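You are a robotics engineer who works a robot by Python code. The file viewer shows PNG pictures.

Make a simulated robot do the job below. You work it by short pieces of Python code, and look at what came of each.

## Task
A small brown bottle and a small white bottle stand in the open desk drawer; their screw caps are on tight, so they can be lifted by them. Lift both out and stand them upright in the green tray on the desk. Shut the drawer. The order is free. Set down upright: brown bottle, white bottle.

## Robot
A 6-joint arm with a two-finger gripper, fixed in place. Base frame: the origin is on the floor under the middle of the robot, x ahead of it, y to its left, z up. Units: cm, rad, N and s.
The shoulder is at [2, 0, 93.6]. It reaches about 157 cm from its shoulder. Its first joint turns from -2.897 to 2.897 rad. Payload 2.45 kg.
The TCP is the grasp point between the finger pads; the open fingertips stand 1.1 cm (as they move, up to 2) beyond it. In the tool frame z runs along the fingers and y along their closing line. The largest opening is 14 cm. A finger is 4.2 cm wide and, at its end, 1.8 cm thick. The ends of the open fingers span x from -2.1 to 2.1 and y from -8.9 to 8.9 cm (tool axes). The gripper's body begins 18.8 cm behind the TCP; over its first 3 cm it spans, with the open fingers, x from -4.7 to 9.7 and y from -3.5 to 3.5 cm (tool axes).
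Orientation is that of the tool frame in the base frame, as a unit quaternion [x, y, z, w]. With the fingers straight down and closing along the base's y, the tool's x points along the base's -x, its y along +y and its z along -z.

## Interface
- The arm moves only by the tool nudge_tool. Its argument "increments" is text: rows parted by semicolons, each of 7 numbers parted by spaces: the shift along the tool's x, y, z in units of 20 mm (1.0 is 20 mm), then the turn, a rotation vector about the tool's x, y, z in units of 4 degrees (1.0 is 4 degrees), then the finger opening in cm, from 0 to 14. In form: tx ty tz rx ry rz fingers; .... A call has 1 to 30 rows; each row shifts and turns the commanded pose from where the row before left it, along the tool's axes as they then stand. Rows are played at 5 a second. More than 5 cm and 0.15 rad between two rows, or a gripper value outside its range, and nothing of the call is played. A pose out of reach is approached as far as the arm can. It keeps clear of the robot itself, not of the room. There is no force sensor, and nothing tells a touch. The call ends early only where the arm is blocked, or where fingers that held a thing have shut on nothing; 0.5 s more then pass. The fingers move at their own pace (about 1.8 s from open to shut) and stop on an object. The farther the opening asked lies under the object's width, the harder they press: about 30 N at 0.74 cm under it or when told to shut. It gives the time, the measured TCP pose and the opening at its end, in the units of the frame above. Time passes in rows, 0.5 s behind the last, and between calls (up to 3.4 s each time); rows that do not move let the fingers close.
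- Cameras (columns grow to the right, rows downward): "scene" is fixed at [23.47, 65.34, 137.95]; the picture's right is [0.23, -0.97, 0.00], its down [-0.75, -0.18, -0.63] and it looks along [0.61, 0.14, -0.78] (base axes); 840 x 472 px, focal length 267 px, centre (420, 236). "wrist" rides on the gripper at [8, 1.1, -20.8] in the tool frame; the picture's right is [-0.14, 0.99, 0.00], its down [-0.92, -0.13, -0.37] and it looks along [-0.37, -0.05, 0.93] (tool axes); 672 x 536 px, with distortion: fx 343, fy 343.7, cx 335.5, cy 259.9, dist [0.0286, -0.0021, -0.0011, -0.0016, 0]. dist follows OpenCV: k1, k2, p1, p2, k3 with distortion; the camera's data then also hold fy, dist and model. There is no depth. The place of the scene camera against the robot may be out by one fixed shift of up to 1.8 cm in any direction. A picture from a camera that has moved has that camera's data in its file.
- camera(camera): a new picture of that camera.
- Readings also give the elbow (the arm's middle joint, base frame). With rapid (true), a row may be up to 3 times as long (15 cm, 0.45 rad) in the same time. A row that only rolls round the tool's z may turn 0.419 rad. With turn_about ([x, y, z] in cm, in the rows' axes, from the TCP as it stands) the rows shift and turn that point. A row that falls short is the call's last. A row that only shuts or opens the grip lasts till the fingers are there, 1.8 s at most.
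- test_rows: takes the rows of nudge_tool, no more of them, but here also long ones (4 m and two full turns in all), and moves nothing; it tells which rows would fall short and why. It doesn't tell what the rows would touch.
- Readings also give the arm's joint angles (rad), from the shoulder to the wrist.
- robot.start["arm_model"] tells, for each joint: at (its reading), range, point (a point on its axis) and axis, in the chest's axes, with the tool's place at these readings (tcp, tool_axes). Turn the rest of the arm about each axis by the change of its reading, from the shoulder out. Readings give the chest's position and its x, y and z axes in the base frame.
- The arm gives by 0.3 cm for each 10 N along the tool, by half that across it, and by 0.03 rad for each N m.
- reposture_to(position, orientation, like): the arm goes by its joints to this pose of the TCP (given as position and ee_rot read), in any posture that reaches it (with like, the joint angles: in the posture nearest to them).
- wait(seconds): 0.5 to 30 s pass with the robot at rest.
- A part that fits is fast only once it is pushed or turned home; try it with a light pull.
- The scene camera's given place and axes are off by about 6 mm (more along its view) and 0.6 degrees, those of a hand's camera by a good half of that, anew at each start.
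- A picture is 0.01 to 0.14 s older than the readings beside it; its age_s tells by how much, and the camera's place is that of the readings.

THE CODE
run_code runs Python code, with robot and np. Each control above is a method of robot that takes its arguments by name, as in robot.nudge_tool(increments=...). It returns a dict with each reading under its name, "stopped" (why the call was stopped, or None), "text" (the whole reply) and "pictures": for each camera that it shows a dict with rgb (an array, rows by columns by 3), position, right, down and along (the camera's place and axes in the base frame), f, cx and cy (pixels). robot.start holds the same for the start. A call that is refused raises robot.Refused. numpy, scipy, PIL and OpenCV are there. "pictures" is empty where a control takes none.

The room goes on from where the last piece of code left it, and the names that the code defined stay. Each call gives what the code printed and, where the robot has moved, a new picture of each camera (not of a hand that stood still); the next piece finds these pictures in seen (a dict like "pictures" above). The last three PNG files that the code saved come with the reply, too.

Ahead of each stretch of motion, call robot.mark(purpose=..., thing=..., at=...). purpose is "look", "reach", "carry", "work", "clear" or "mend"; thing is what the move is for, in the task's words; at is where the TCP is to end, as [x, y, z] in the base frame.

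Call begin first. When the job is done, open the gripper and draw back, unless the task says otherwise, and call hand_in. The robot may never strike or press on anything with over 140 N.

Request:
begin()

```text
The code runs in /workdir/runs/start0.
time: 0.0
position: [59.78, 61.87, 115.99]
ee_rot: [0.0, 1.0, 0.0, 0.0]
grip_width: 14.0
joint angles: [-0.82, 0.375, 0.0, 1.445, 0.0, 1.321, 0.82]
elbow: [22.63, 22.14, 156.96]
chest position: [-0.02, -0.03, 93.64]
chest axes: [[1.0, -0.0002, -0.0001], [0.0002, 1.0, -0.0001], [0.0001, 0.0001, 1.0]]
at 0 s; pictures: scene, wrist
```

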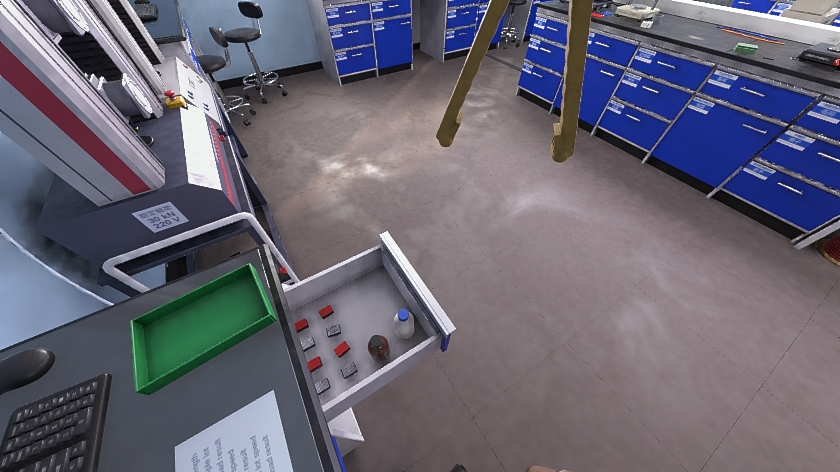

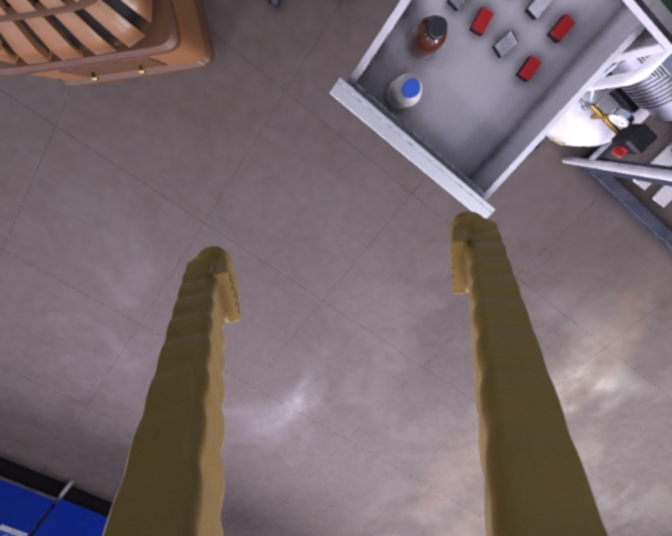

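```python
from PIL import Image
import cv2, os
print(os.getcwd(), os.listdir('.'))
S=robot.start
for k,v in S.items():
    if k!='pictures': print(k,v)
for c,p in S['pictures'].items():
    print(c,{k:v for k,v in p.items() if k!='rgb'})
def crop(p,box,s,name):
    im=Image.fromarray(p['rgb']).crop(box)
    im=im.resize((im.width*s,im.height*s),Image.BICUBIC); im.save(name)
P0=S['pictures']
crop(P0['scene'],(260,215,480,455),5,'a.png')
crop(P0['wrist'],(320,0,672,240),4,'b.png')
crop(P0['scene'],(100,220,340,420),5,'c.png')
```

```text
/workdir/runs/start0 ['now.json', '.link', '.new', '.mark', '.shown', 'printed.txt', 'pics']
stopped None
text time: 0.0
position: [59.78, 61.87, 115.99]
ee_rot: [0.0, 1.0, 0.0, 0.0]
grip_width: 14.0
joint angles: [-0.82, 0.375, 0.0, 1.445, 0.0, 1.321, 0.82]
elbow: [22.63, 22.14, 156.96]
chest position: [-0.02, -0.03, 93.64]
chest axes: [[1.0, -0.0002, -0.0001], [0.0002, 1.0, -0.0001], [0.0001, 0.0001, 1.0]]
time 0.0
position [59.78, 61.87, 115.99]
ee_rot [0.0, 1.0, 0.0, 0.0]
grip_width 14.0
joint angles [-0.82, 0.375, 0.0, 1.445, 0.0, 1.321, 0.82]
elbow [22.63, 22.14, 156.96]
chest position [-0.02, -0.03, 93.64]
chest axes [[1.0, -0.0002, -0.0001], [0.0002, 1.0, -0.0001], [0.0001, 0.0001, 1.0]]
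arm_model {'at': [-0.81996, 0.37472, 0.0, 1.44531, -0.00035, 1.32069, 0.8203], 'range': [[-2.86234, 2.86234], [-1.46608, 2.05949], [0.0, 0.0], [0.03491, 2.56563], [-2.86234, 2.86234], [-2.00713, 2.00713], [-3.00197, 3.00197]], 'point': [[1.99, -0.01, -21.69], [1.99, -0.01, 0.03], [7.23, 5.61, 19.57], [22.52, 21.98, 63.41], [34.97, 35.32, 63.74], [59.69, 61.82, 54.52], [59.7, 61.82, 47.52]], 'axis': [[0.0001, 0.0001, -1.0], [-0.7311, 0.6823, 0.0], [0.0, 0.0, 0.0], [-0.7311, 0.6823, 0.0], [0.6612, 0.7085, -0.2465], [-0.7312, 0.6822, -0.0003], [0.0009, 0.0005, -1.0]], 'slides': [False, False, False, False, False, False, False], 'tcp': [59.72, 61.84, 22.52], 'tool_axes': [[-1.0, 0.0003, -0.0009], [0.0003, 1.0, 0.0005], [0.0009, 0.0005, -1.0]]}
scene {'position': array([ 23.47,  65.34, 137.95]), 'right': array([ 0.2295, -0.9733,  0.    ]), 'down': array([-0.7547, -0.178 , -0.6314]), 'along': array([ 0.6146,  0.1449, -0.7754]), 'f': 267.4, 'cx': 420.0, 'cy': 236.0, 'age_s': 0.037}
wrist {'position': array([ 51.68,  62.88, 136.86]), 'right': array([0.137 , 0.9905, 0.0013]), 'down': array([ 0.9205, -0.1278,  0.3692]), 'along': array([ 0.3658, -0.0494, -0.9293]), 'f': 343.0, 'cx': 335.5, 'cy': 259.9, 'fy': 343.7, 'dist': array([ 0.0286, -0.0021, -0.0011, -0.0016,  0.    ]), 'model': 'radial', 'age_s': 0.029}
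at 0 s; pictures: a.png, b.png, c.png
```

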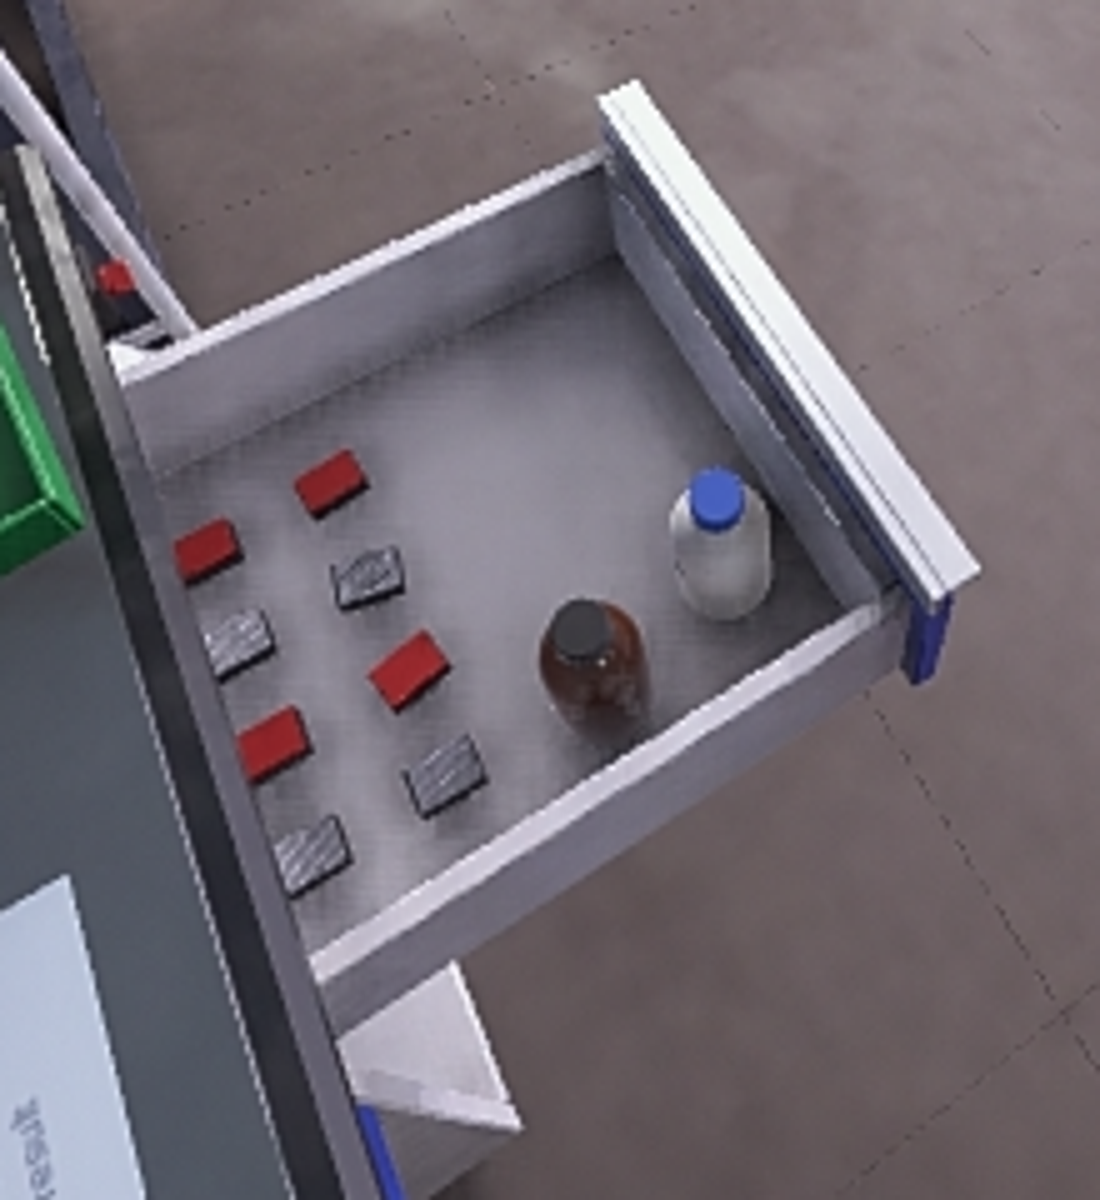

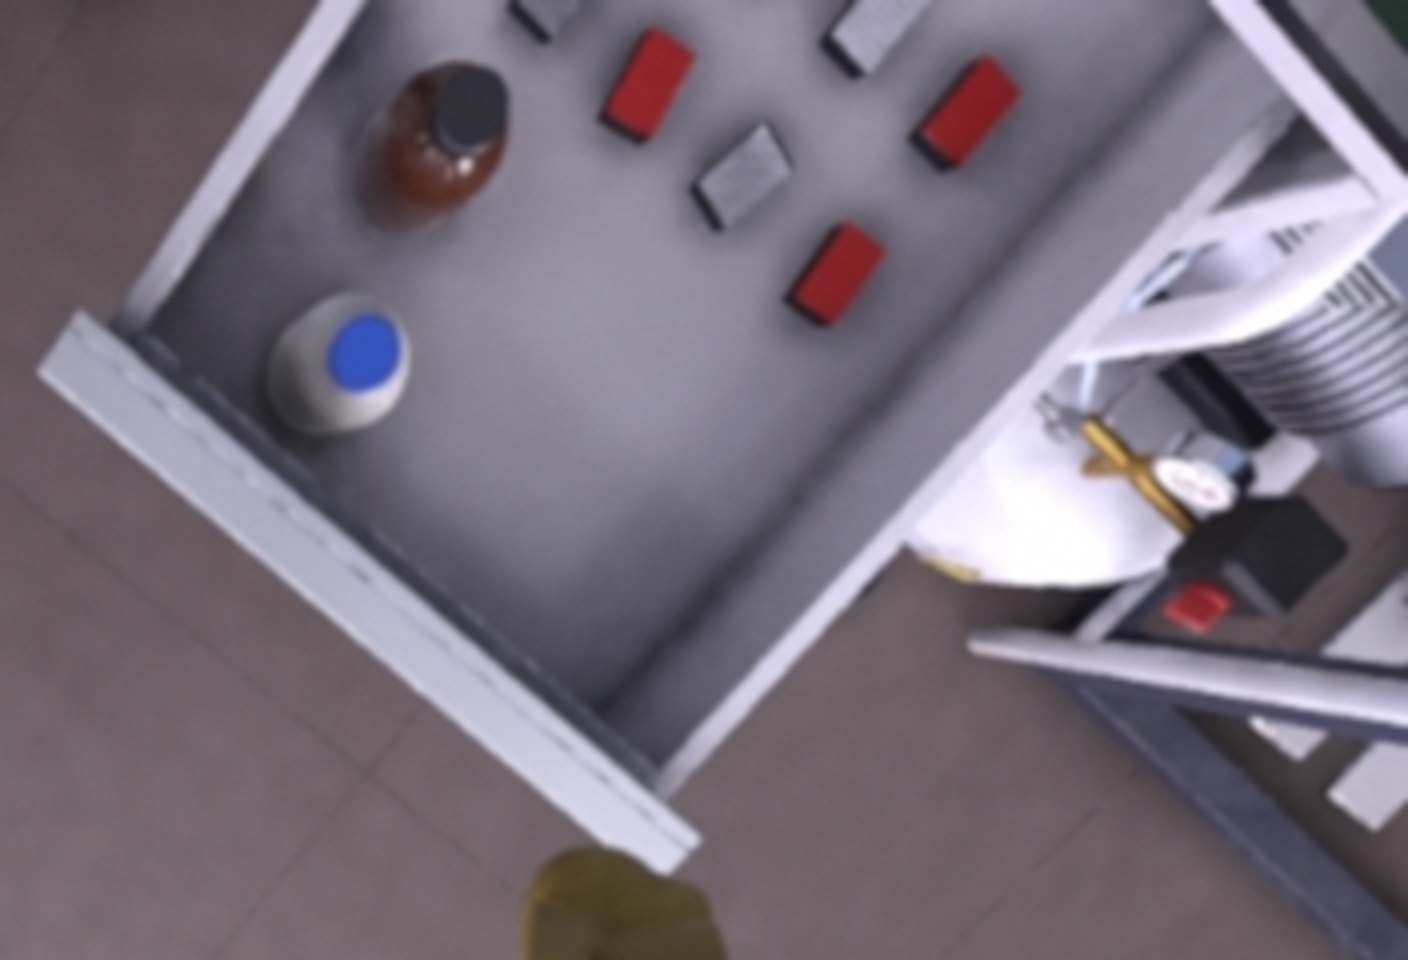

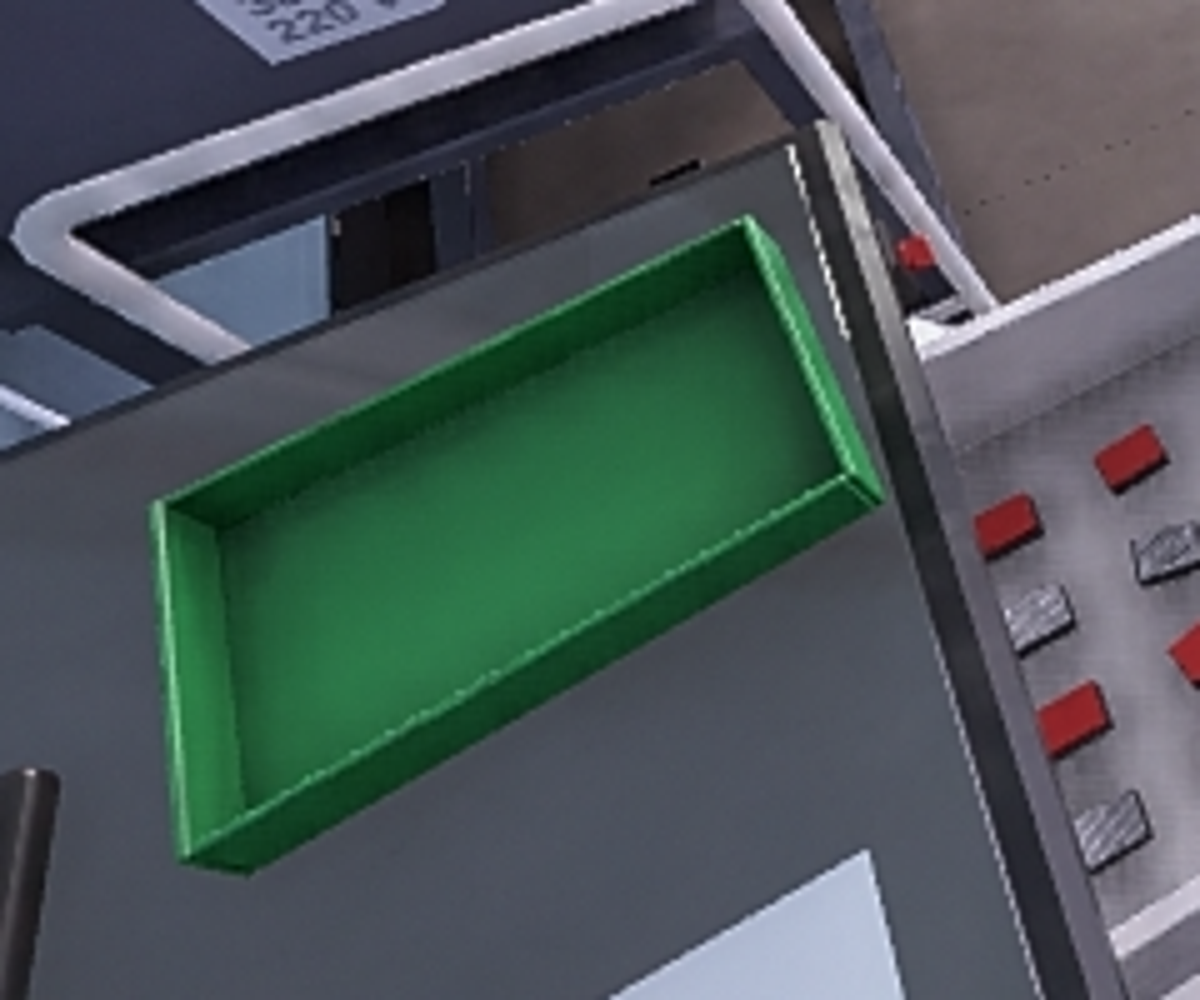

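```python
from scipy.spatial.transform import Rotation as R, Slerp
np.set_printoptions(precision=2,suppress=True)
def ray(p,uv):
    if 'dist' in p:
        K=np.array([[p['f'],0,p['cx']],[0,p['fy'],p['cy']],[0,0,1]])
        x,y=cv2.undistortPoints(np.array([[uv]],float),K,np.array(p['dist'],float))[0,0]
    else:
        x,y=(uv[0]-p['cx'])/p['f'],(uv[1]-p['cy'])/p['f']
    d=x*p['right']+y*p['down']+p['along']
    return np.array(p['position'],float),d/np.linalg.norm(d)
def proj(p,X):
    d=np.array(X,float)-p['position']
    c=np.array([d@p['right'],d@p['down'],d@p['along']])
    if 'dist' in p:
        K=np.array([[p['f'],0,p['cx']],[0,p['fy'],p['cy']],[0,0,1]])
        return cv2.projectPoints(c.reshape(1,1,3),np.zeros(3),np.zeros(3),K,np.array(p['dist'],float))[0].ravel()
    return np.array([p['cx']+p['f']*c[0]/c[2],p['cy']+p['f']*c[1]/c[2]])
def tri(*obs):
    A=np.zeros((3,3));b=np.zeros(3);rs=[ray(p,uv) for p,uv in obs]
    for o,d in rs:
        M=np.eye(3)-np.outer(d,d);A+=M;b+=M@o
    X=np.linalg.solve(A,b)
    return X,np.array([np.linalg.norm(np.cross(X-o,d)) for o,d in rs])
def onz(p,uv,z):
    o,d=ray(p,uv);return o+d*(z-o[2])/d[2]
sa=lambda x,y:(260+x/5,215+y/5)
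sb=lambda x,y:(320+x/4-.5,y/4-.5)
sc=lambda x,y:(100+x/5,220+y/5)
pairs={'bluecap':((716,493),(367,350)),'browncap':((579,626),(473,104)),
'red1':((330,481),(838,271)),'red2':((206,549),(970,110)),'red3':((409,668),(651,84)),'grey1':((367,574),(745,174)),
'frontA_out':((637,81),(668,877)),'frontA_in':((599,99),(702,840)),'frontB_out':((981,569),(39,372)),'frontB_in':((934,600),(80,312)),
'sideA':((606,155),(662,785)),'floorA':((620,255),(598,712))}
for k,(a,b) in pairs.items():
    print(k,*tri((P0['scene'],sa(*a)),(P0['wrist'],sb(*b))))
crop(P0['scene'],(420,60,600,180),6,'a.png')
crop(P0['wrist'],(170,190,530,350),4,'b.png')
crop(P0['scene'],(0,0,840,472),2,'c.png')
for s in(-1,1):
  for y in (7,8.9):
    X=[59.78,61.87+s*y,115.99-1.1];print(X,proj(P0['scene'],X),proj(P0['wrist'],X))
```

```text
bluecap [48.22 75.47 75.77] [0.12 0.12]
browncap [40.69 79.82 75.77] [0.09 0.09]
red1 [47.62 98.26 66.52] [0.14 0.14]
red2 [ 42.43 102.99  66.86] [0.22 0.22]
red3 [39.35 89.98 66.12] [0.17 0.17]
grey1 [43.28 94.04 66.39] [0.14 0.14]
frontA_out [70.72 86.67 78.01] [0.39 0.39]
frontA_in [69.6  88.64 77.03] [0.26 0.26]
frontB_out [47.23 62.46 76.41] [0.13 0.13]
frontB_in [45.38 64.34 76.25] [0.14 0.14]
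sideA [67.55 87.87 74.43] [0.29 0.29]
floorA [65.17 87.19 67.54] [0.54 0.54]
[59.78, 54.87, 114.89] [548.06 160.1 ] [236.27 265.21]
[59.78, 52.97, 114.89] [561.85 161.91] [209.29 268.69]
[59.78, 68.87, 114.89] [452.17 147.51] [439.87 238.67]
[59.78, 70.77, 114.89] [439.89 145.9 ] [468.58 234.89]
at 0 s; pictures: a.png, b.png, c.png
```

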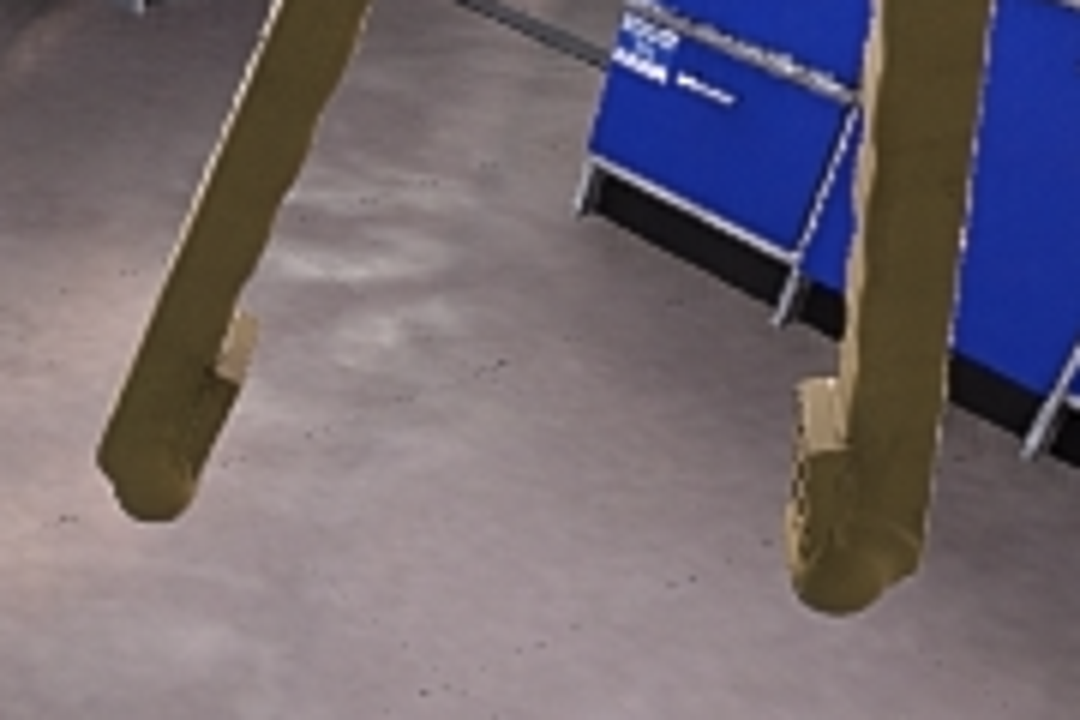

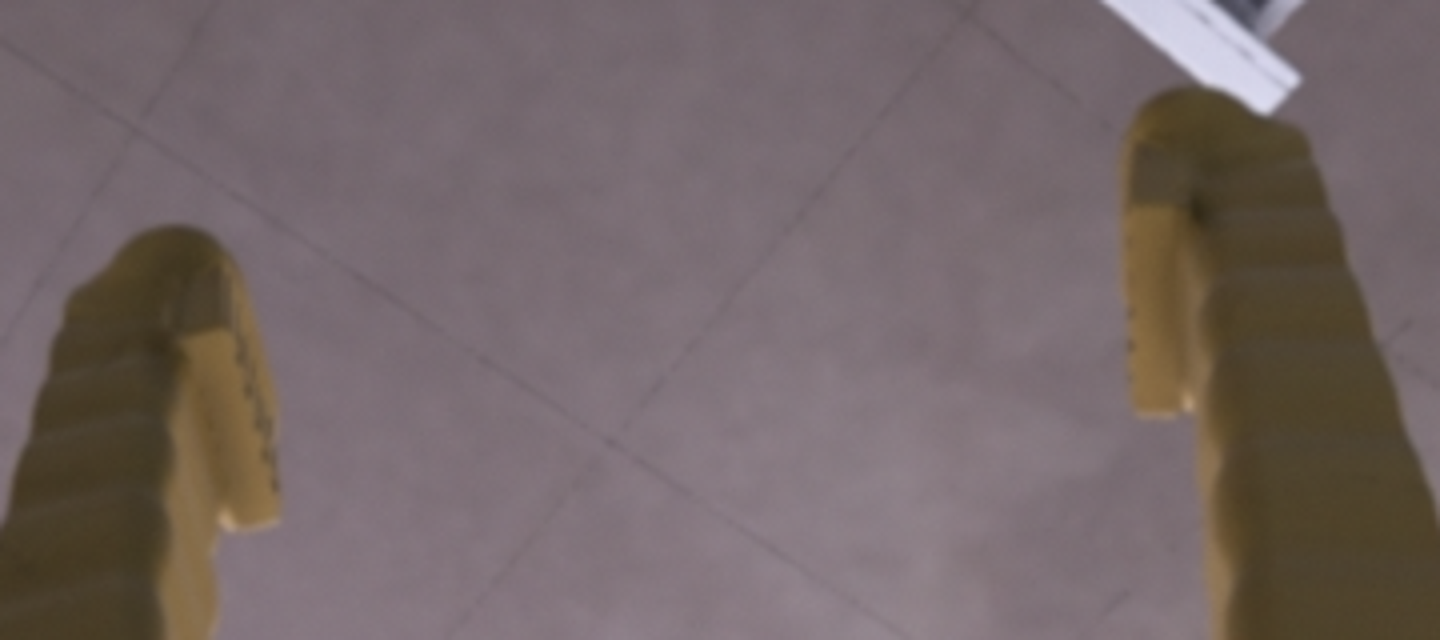

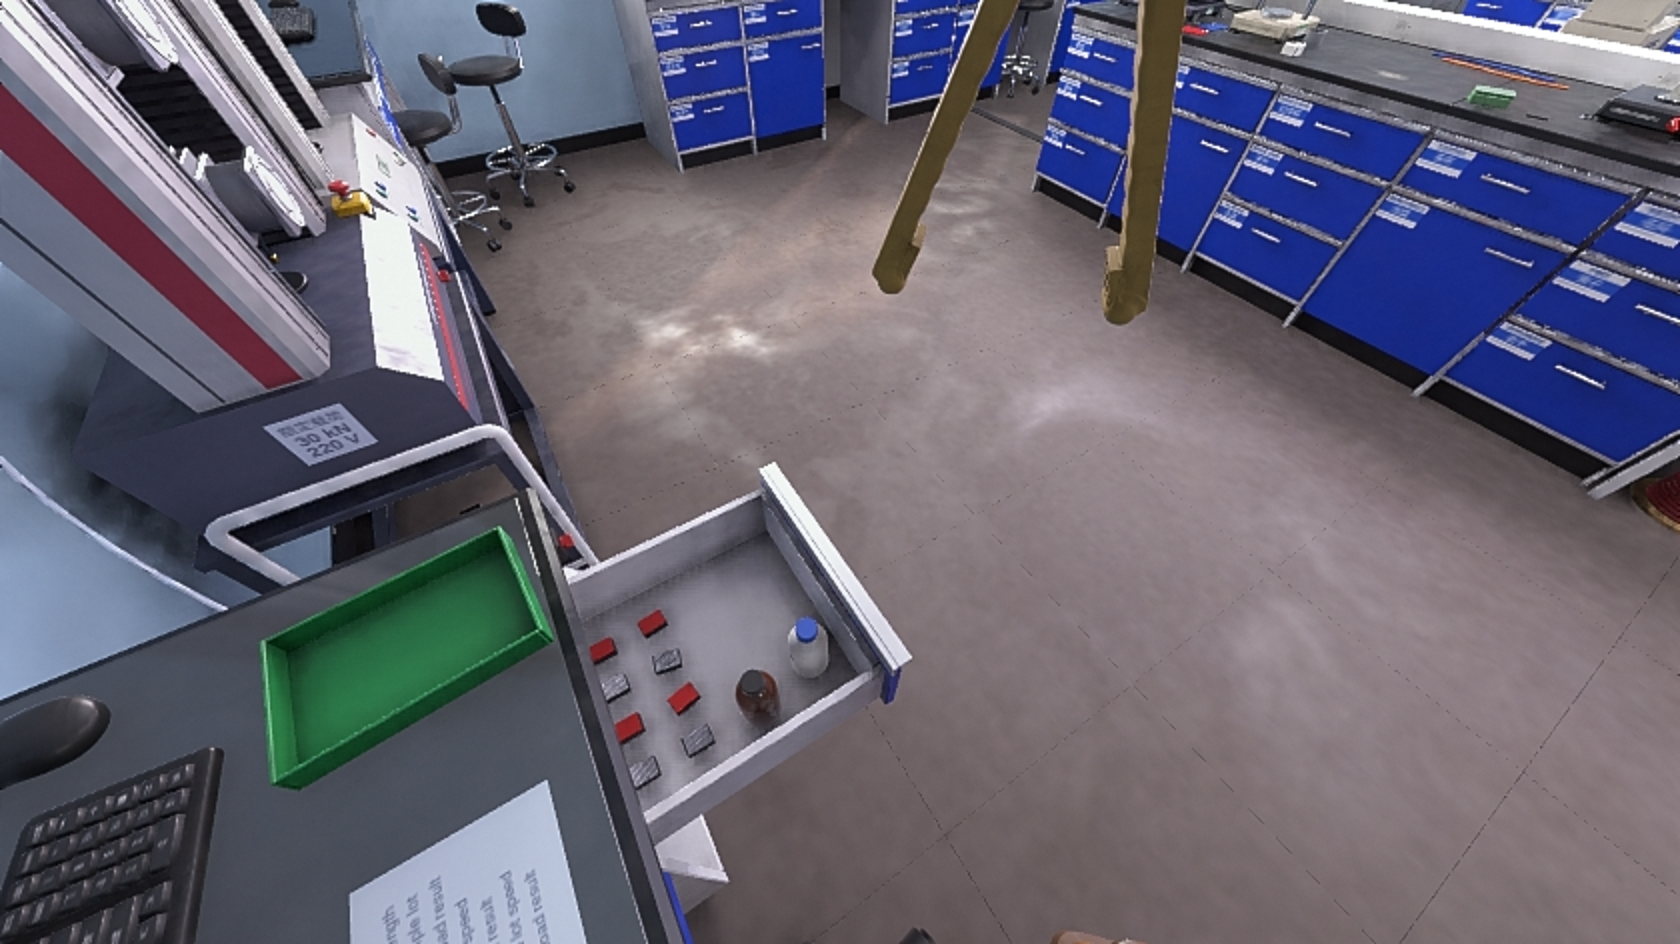

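```python
crop(P0['wrist'],(572,0,672,100),10,'a.png')
crop(P0['scene'],(235,235,335,335),10,'b.png')
crop(P0['scene'],(290,380,390,472),10,'c.png')
for z in (80,82,84,86):
    print(z,'tray top',[onz(P0['scene'],sc(*q),z+3.5) for q in [(748,215),(848,474),(182,860),(152,503)]])
    print('  desk edge',[onz(P0['scene'],sc(*q),z) for q in [(815,125),(1075,990)]], [onz(P0['wrist'],sb(*q),z) for q in [(1285,0),(1408,135)]])
```

```text
80 tray top [array([ 48.92, 113.82,  83.5 ]), array([ 38.37, 101.58,  83.5 ]), array([ 20.18, 116.44,  83.5 ]), array([ 30.58, 129.14,  83.5 ])]
  desk edge [array([ 56.53, 117.01,  80.  ]), array([23.99, 84.86, 80.  ])] [array([ 42.66, 105.58,  80.  ]), array([ 47.25, 110.49,  80.  ])]
82 tray top [array([ 47.98, 112.04,  85.5 ]), array([ 37.82, 100.25,  85.5 ]), array([ 20.3 , 114.56,  85.5 ]), array([ 30.32, 126.8 ,  85.5 ])]
  desk edge [array([ 55.39, 115.23,  82.  ]), array([23.97, 84.19, 82.  ])] [array([ 42.97, 104.08,  82.  ]), array([ 47.4 , 108.81,  82.  ])]
84 tray top [array([ 47.05, 110.26,  87.5 ]), array([37.28, 98.92, 87.5 ]), array([ 20.42, 112.68,  87.5 ]), array([ 30.05, 124.46,  87.5 ])]
  desk edge [array([ 54.25, 113.45,  84.  ]), array([23.95, 83.51, 84.  ])] [array([ 43.29, 102.58,  84.  ]), array([ 47.56, 107.14,  84.  ])]
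86 tray top [array([ 46.11, 108.48,  89.5 ]), array([36.73, 97.58, 89.5 ]), array([ 20.54, 110.81,  89.5 ]), array([ 29.79, 122.11,  89.5 ])]
  desk edge [array([ 53.1 , 111.66,  86.  ]), array([23.94, 82.84, 86.  ])] [array([ 43.61, 101.08,  86.  ]), array([ 47.72, 105.46,  86.  ])]
at 0 s; pictures: a.png, b.png, c.png
```

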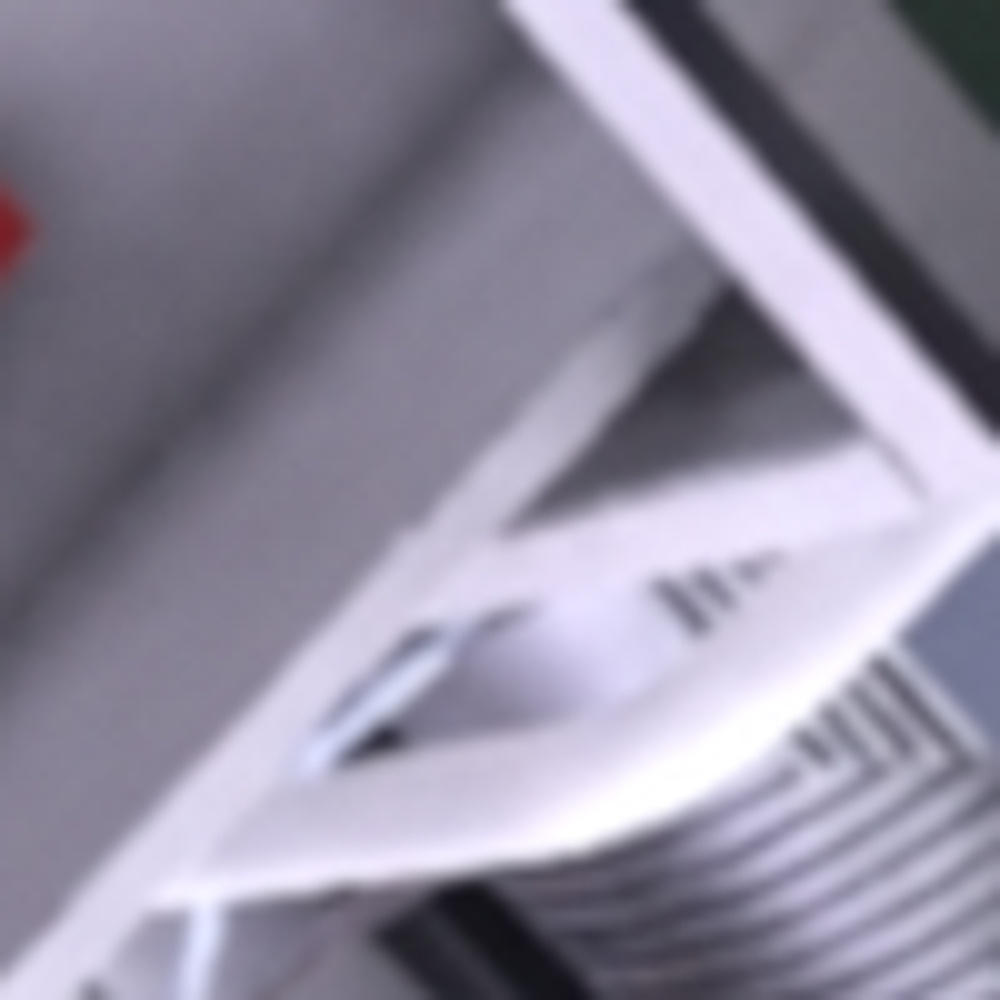

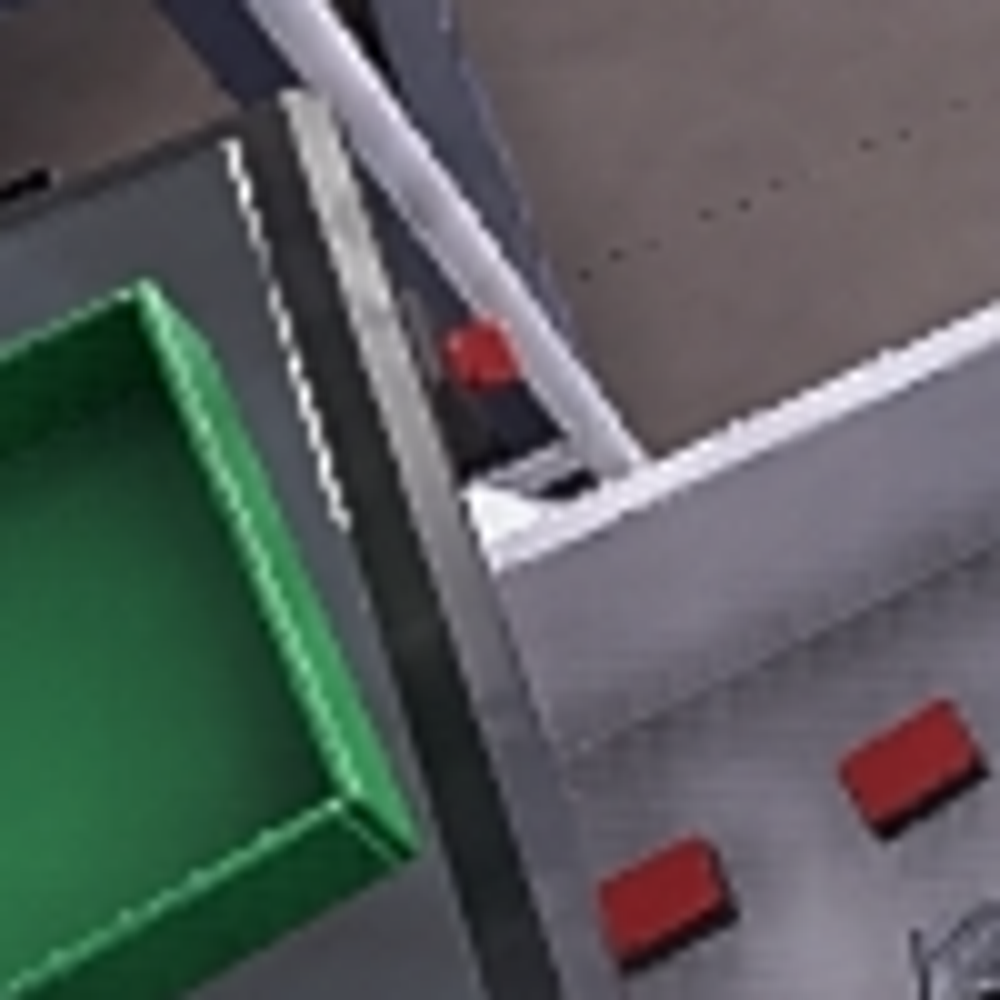

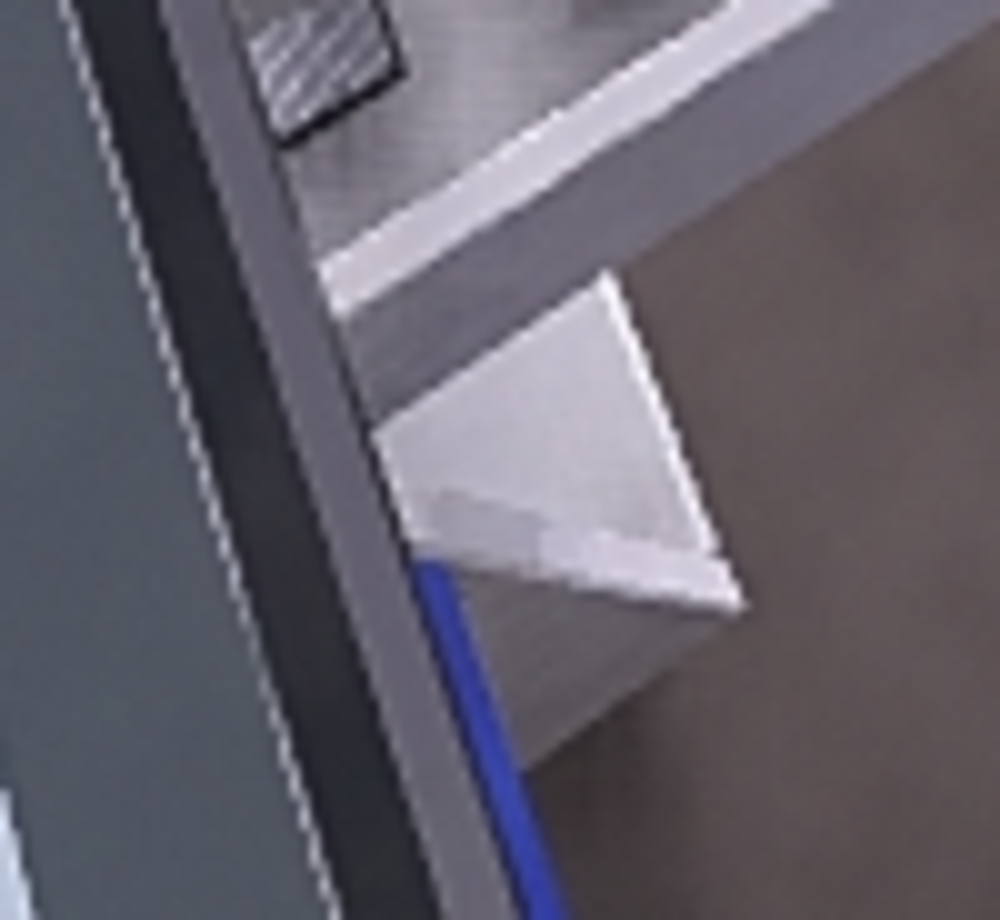

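```python
Rd=R.from_quat([0,1,0,0])
def yawR(deg): return R.from_euler('z',deg,degrees=True)*Rd
cmd={'p':np.array(S['position'],float),'R':Rd,'g':14.0}
def rows_from(poses):
    p,Rr=cmd['p'].copy(),cmd['R'];rows=[]
    for q,Rq,g in poses:
        t=Rr.inv().apply(q-p)/2.0
        r=np.degrees((Rr.inv()*Rq).as_rotvec())/4
        assert np.linalg.norm(t)*2<5 and np.radians(np.linalg.norm(r)*4)<0.15,(t,r)
        rows.append(' '.join('%.4f'%v for v in (*t,*r))+' %.2f'%g)
        p,Rr=q,Rq
    return '; '.join(rows)
def curve(pts,rad):
    pts=[np.array(p,float) for p in pts];out=[pts[0]]
    rads=rad if hasattr(rad,'__len__') else [rad]*len(pts)
    for i in range(1,len(pts)-1):
        a,b,c=pts[i-1:i+2];la,lc=np.linalg.norm(a-b),np.linalg.norm(c-b)
        ra=min(rads[i-1],la*(1 if i==1 else .5));rc=min(rads[i-1],lc*(1 if i==len(pts)-2 else .5))
        A=b+(a-b)/la*ra;C=b+(c-b)/lc*rc
        for t in np.linspace(0,1,25): out.append((1-t)**2*A+2*t*(1-t)*b+t*t*C)
    out.append(pts[-1]);return np.array(out)
def plan(way,n,Rt=None,g=None,rad=5,rwin=(0,1),gwin=(0,1)):
    C=curve([cmd['p']]+list(way),rad)
    s=np.r_[0,np.cumsum(np.linalg.norm(np.diff(C,axis=0),axis=1))]
    Rt=cmd['R'] if Rt is None else Rt;g=cmd['g'] if g is None else g
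    sl=Slerp([0,1],R.concatenate([cmd['R'],Rt]));poses=[]
    for i in range(1,n+1):
        t=i/n;u=(1-np.cos(np.pi*t))/2
        q=np.array([np.interp(u*s[-1],s,C[:,k]) for k in range(3)])
        w=lambda win:float(np.clip((u-win[0])/(win[1]-win[0]),0,1))
        poses.append((q,sl(w(rwin)),cmd['g']+(g-cmd['g'])*w(gwin)))
    return poses
log=[]
def play(poses):
    r=robot.nudge_tool(increments=rows_from(poses))
    cmd['p'],cmd['R'],cmd['g']=poses[-1][0].copy(),poses[-1][1],poses[-1][2]
    print(r['text']);print('stopped',r['stopped'],'cmd',cmd['p'],'err',np.array(r['position'])-cmd['p'],'rot err deg',np.degrees((R.from_quat(r['ee_rot'])*cmd['R'].inv()).as_rotvec()))
    log.append(r);return r
print([onz(P0['wrist'],sb(*q),76.5) for q in [(668,877),(39,372)]])
Rg=yawR(-45)
tgt=[40.7,79.8,85.5]
ps=plan([[40.7,79.8,93],tgt],16,Rg,5.2,rad=7,rwin=(0,.9),gwin=(0,.9))
t=robot.test_rows(increments=rows_from(ps));print(t['text'])
```

```text
[array([71.31, 87.71, 76.5 ]), array([47.25, 62.6 , 76.5 ])]
every row is in reach
at 0 s; pictures: scene, wrist
```

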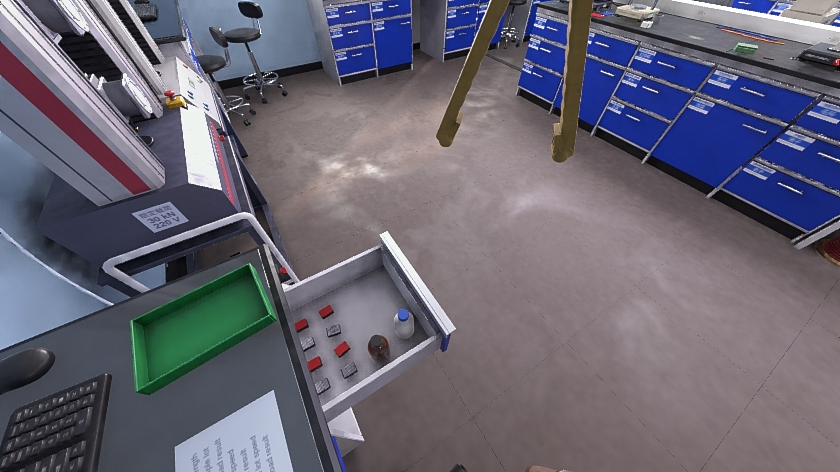

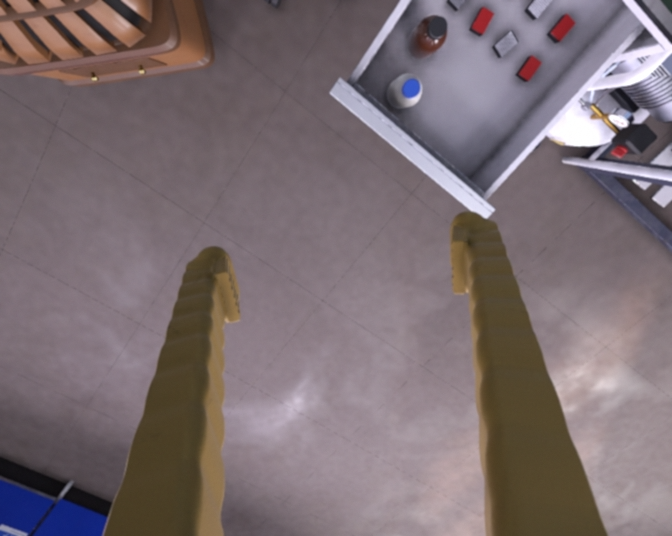

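```python
robot.mark(purpose='reach',thing='brown bottle',at=[40.7,79.8,75.3])
r=play(ps)
P1={c:robot.camera(camera=c)['pictures'][c] for c in ('scene','wrist')}
print({k:v for k,v in P1['wrist'].items() if k!='rgb'})
crop(P1['wrist'],(216,110,456,350),5,'a.png')
```

```text
time: 3.6
position: [40.65, 79.83, 85.62]
ee_rot: [0.381, 0.924, 0.001, 0.001]
grip_width: 5.19
joint angles: [-1.121, 0.593, 0.0, 1.667, -0.003, 0.878, 1.908]
elbow: [20.7, 38.88, 148.89]
joints allow a turn about the tool's z of: [1.047, -4.887]
chest position: [-0.03, -0.02, 93.64]
chest axes: [[1.0, -0.0002, -0.0001], [0.0002, 1.0, -0.0002], [0.0001, 0.0002, 1.0]]
stopped None cmd [40.7 79.8 85.5] err [-0.05  0.03  0.12] rot err deg [ 0.06 -0.15  0.18]
{'position': array([ 35.45,  86.39, 106.18]), 'right': array([0.8, 0.6, 0. ]), 'down': array([ 0.56, -0.74,  0.37]), 'along': array([ 0.22, -0.29, -0.93]), 'f': 343.0, 'cx': 335.5, 'cy': 259.9, 'fy': 343.7, 'dist': array([ 0.03, -0.  , -0.  , -0.  ,  0.  ]), 'model': 'radial', 'age_s': 0.04}
at 4 s; pictures: scene, wrist, a.png
```

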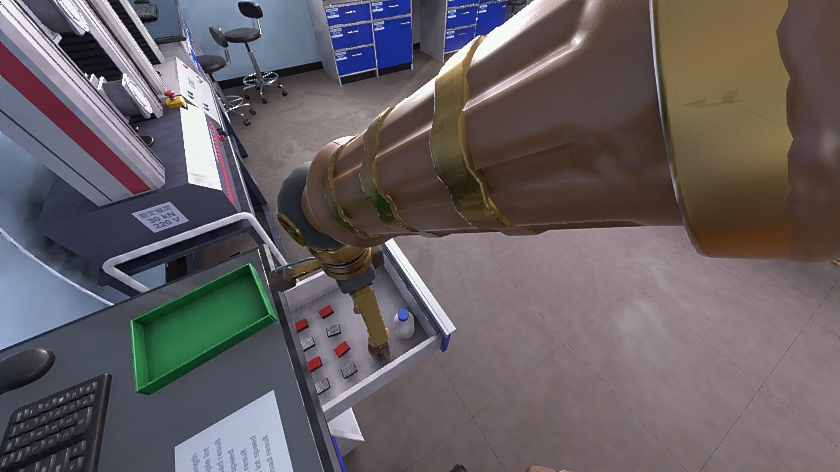

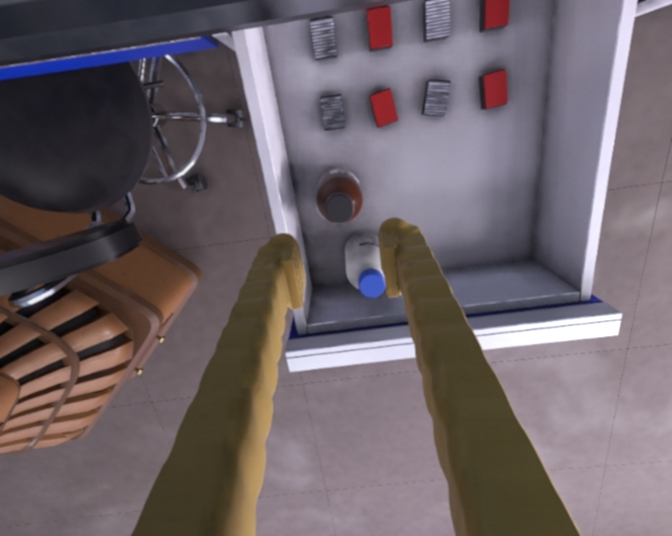

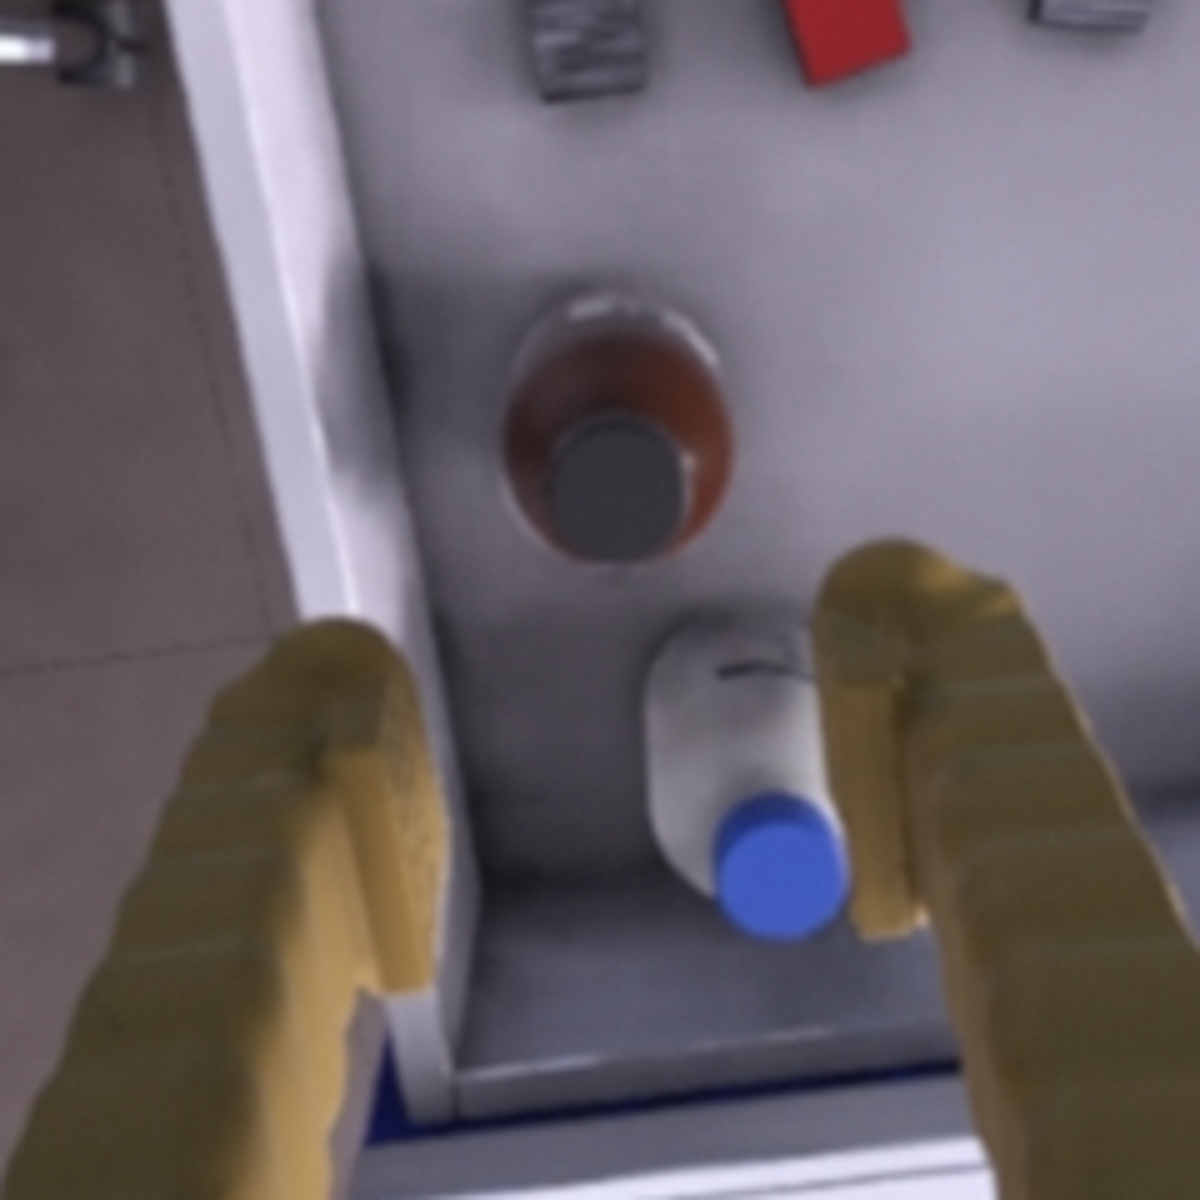

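```python
s1=lambda x,y:(216+x/5-.5,110+y/5-.5)
for k,q in {'browncap':(617,493),'bluecap':(783,880)}.items():
    a,b=pairs[k]
    print(k,tri((P0['wrist'],sb(*b)),(P1['wrist'],s1(*q))),tri((P0['scene'],sa(*a)),(P0['wrist'],sb(*b)),(P1['wrist'],s1(*q))))
crop(P1['wrist'],(260,0,540,200),5,'a.png')
crop(P1['wrist'],(270,220,640,390),4,'b.png')
crop(P0['scene'],(355,295,435,375),12,'c.png')
```

```text
browncap (array([40.33, 80.55, 73.57]), array([0.04, 0.04])) (array([40.6 , 80.36, 74.18]), array([0.57, 0.19, 0.44]))
bluecap (array([48.13, 76.08, 73.57]), array([0.04, 0.04])) (array([48.36, 75.92, 73.92]), array([0.6 , 0.25, 0.4 ]))
at 4 s; pictures: a.png, b.png, c.png
```

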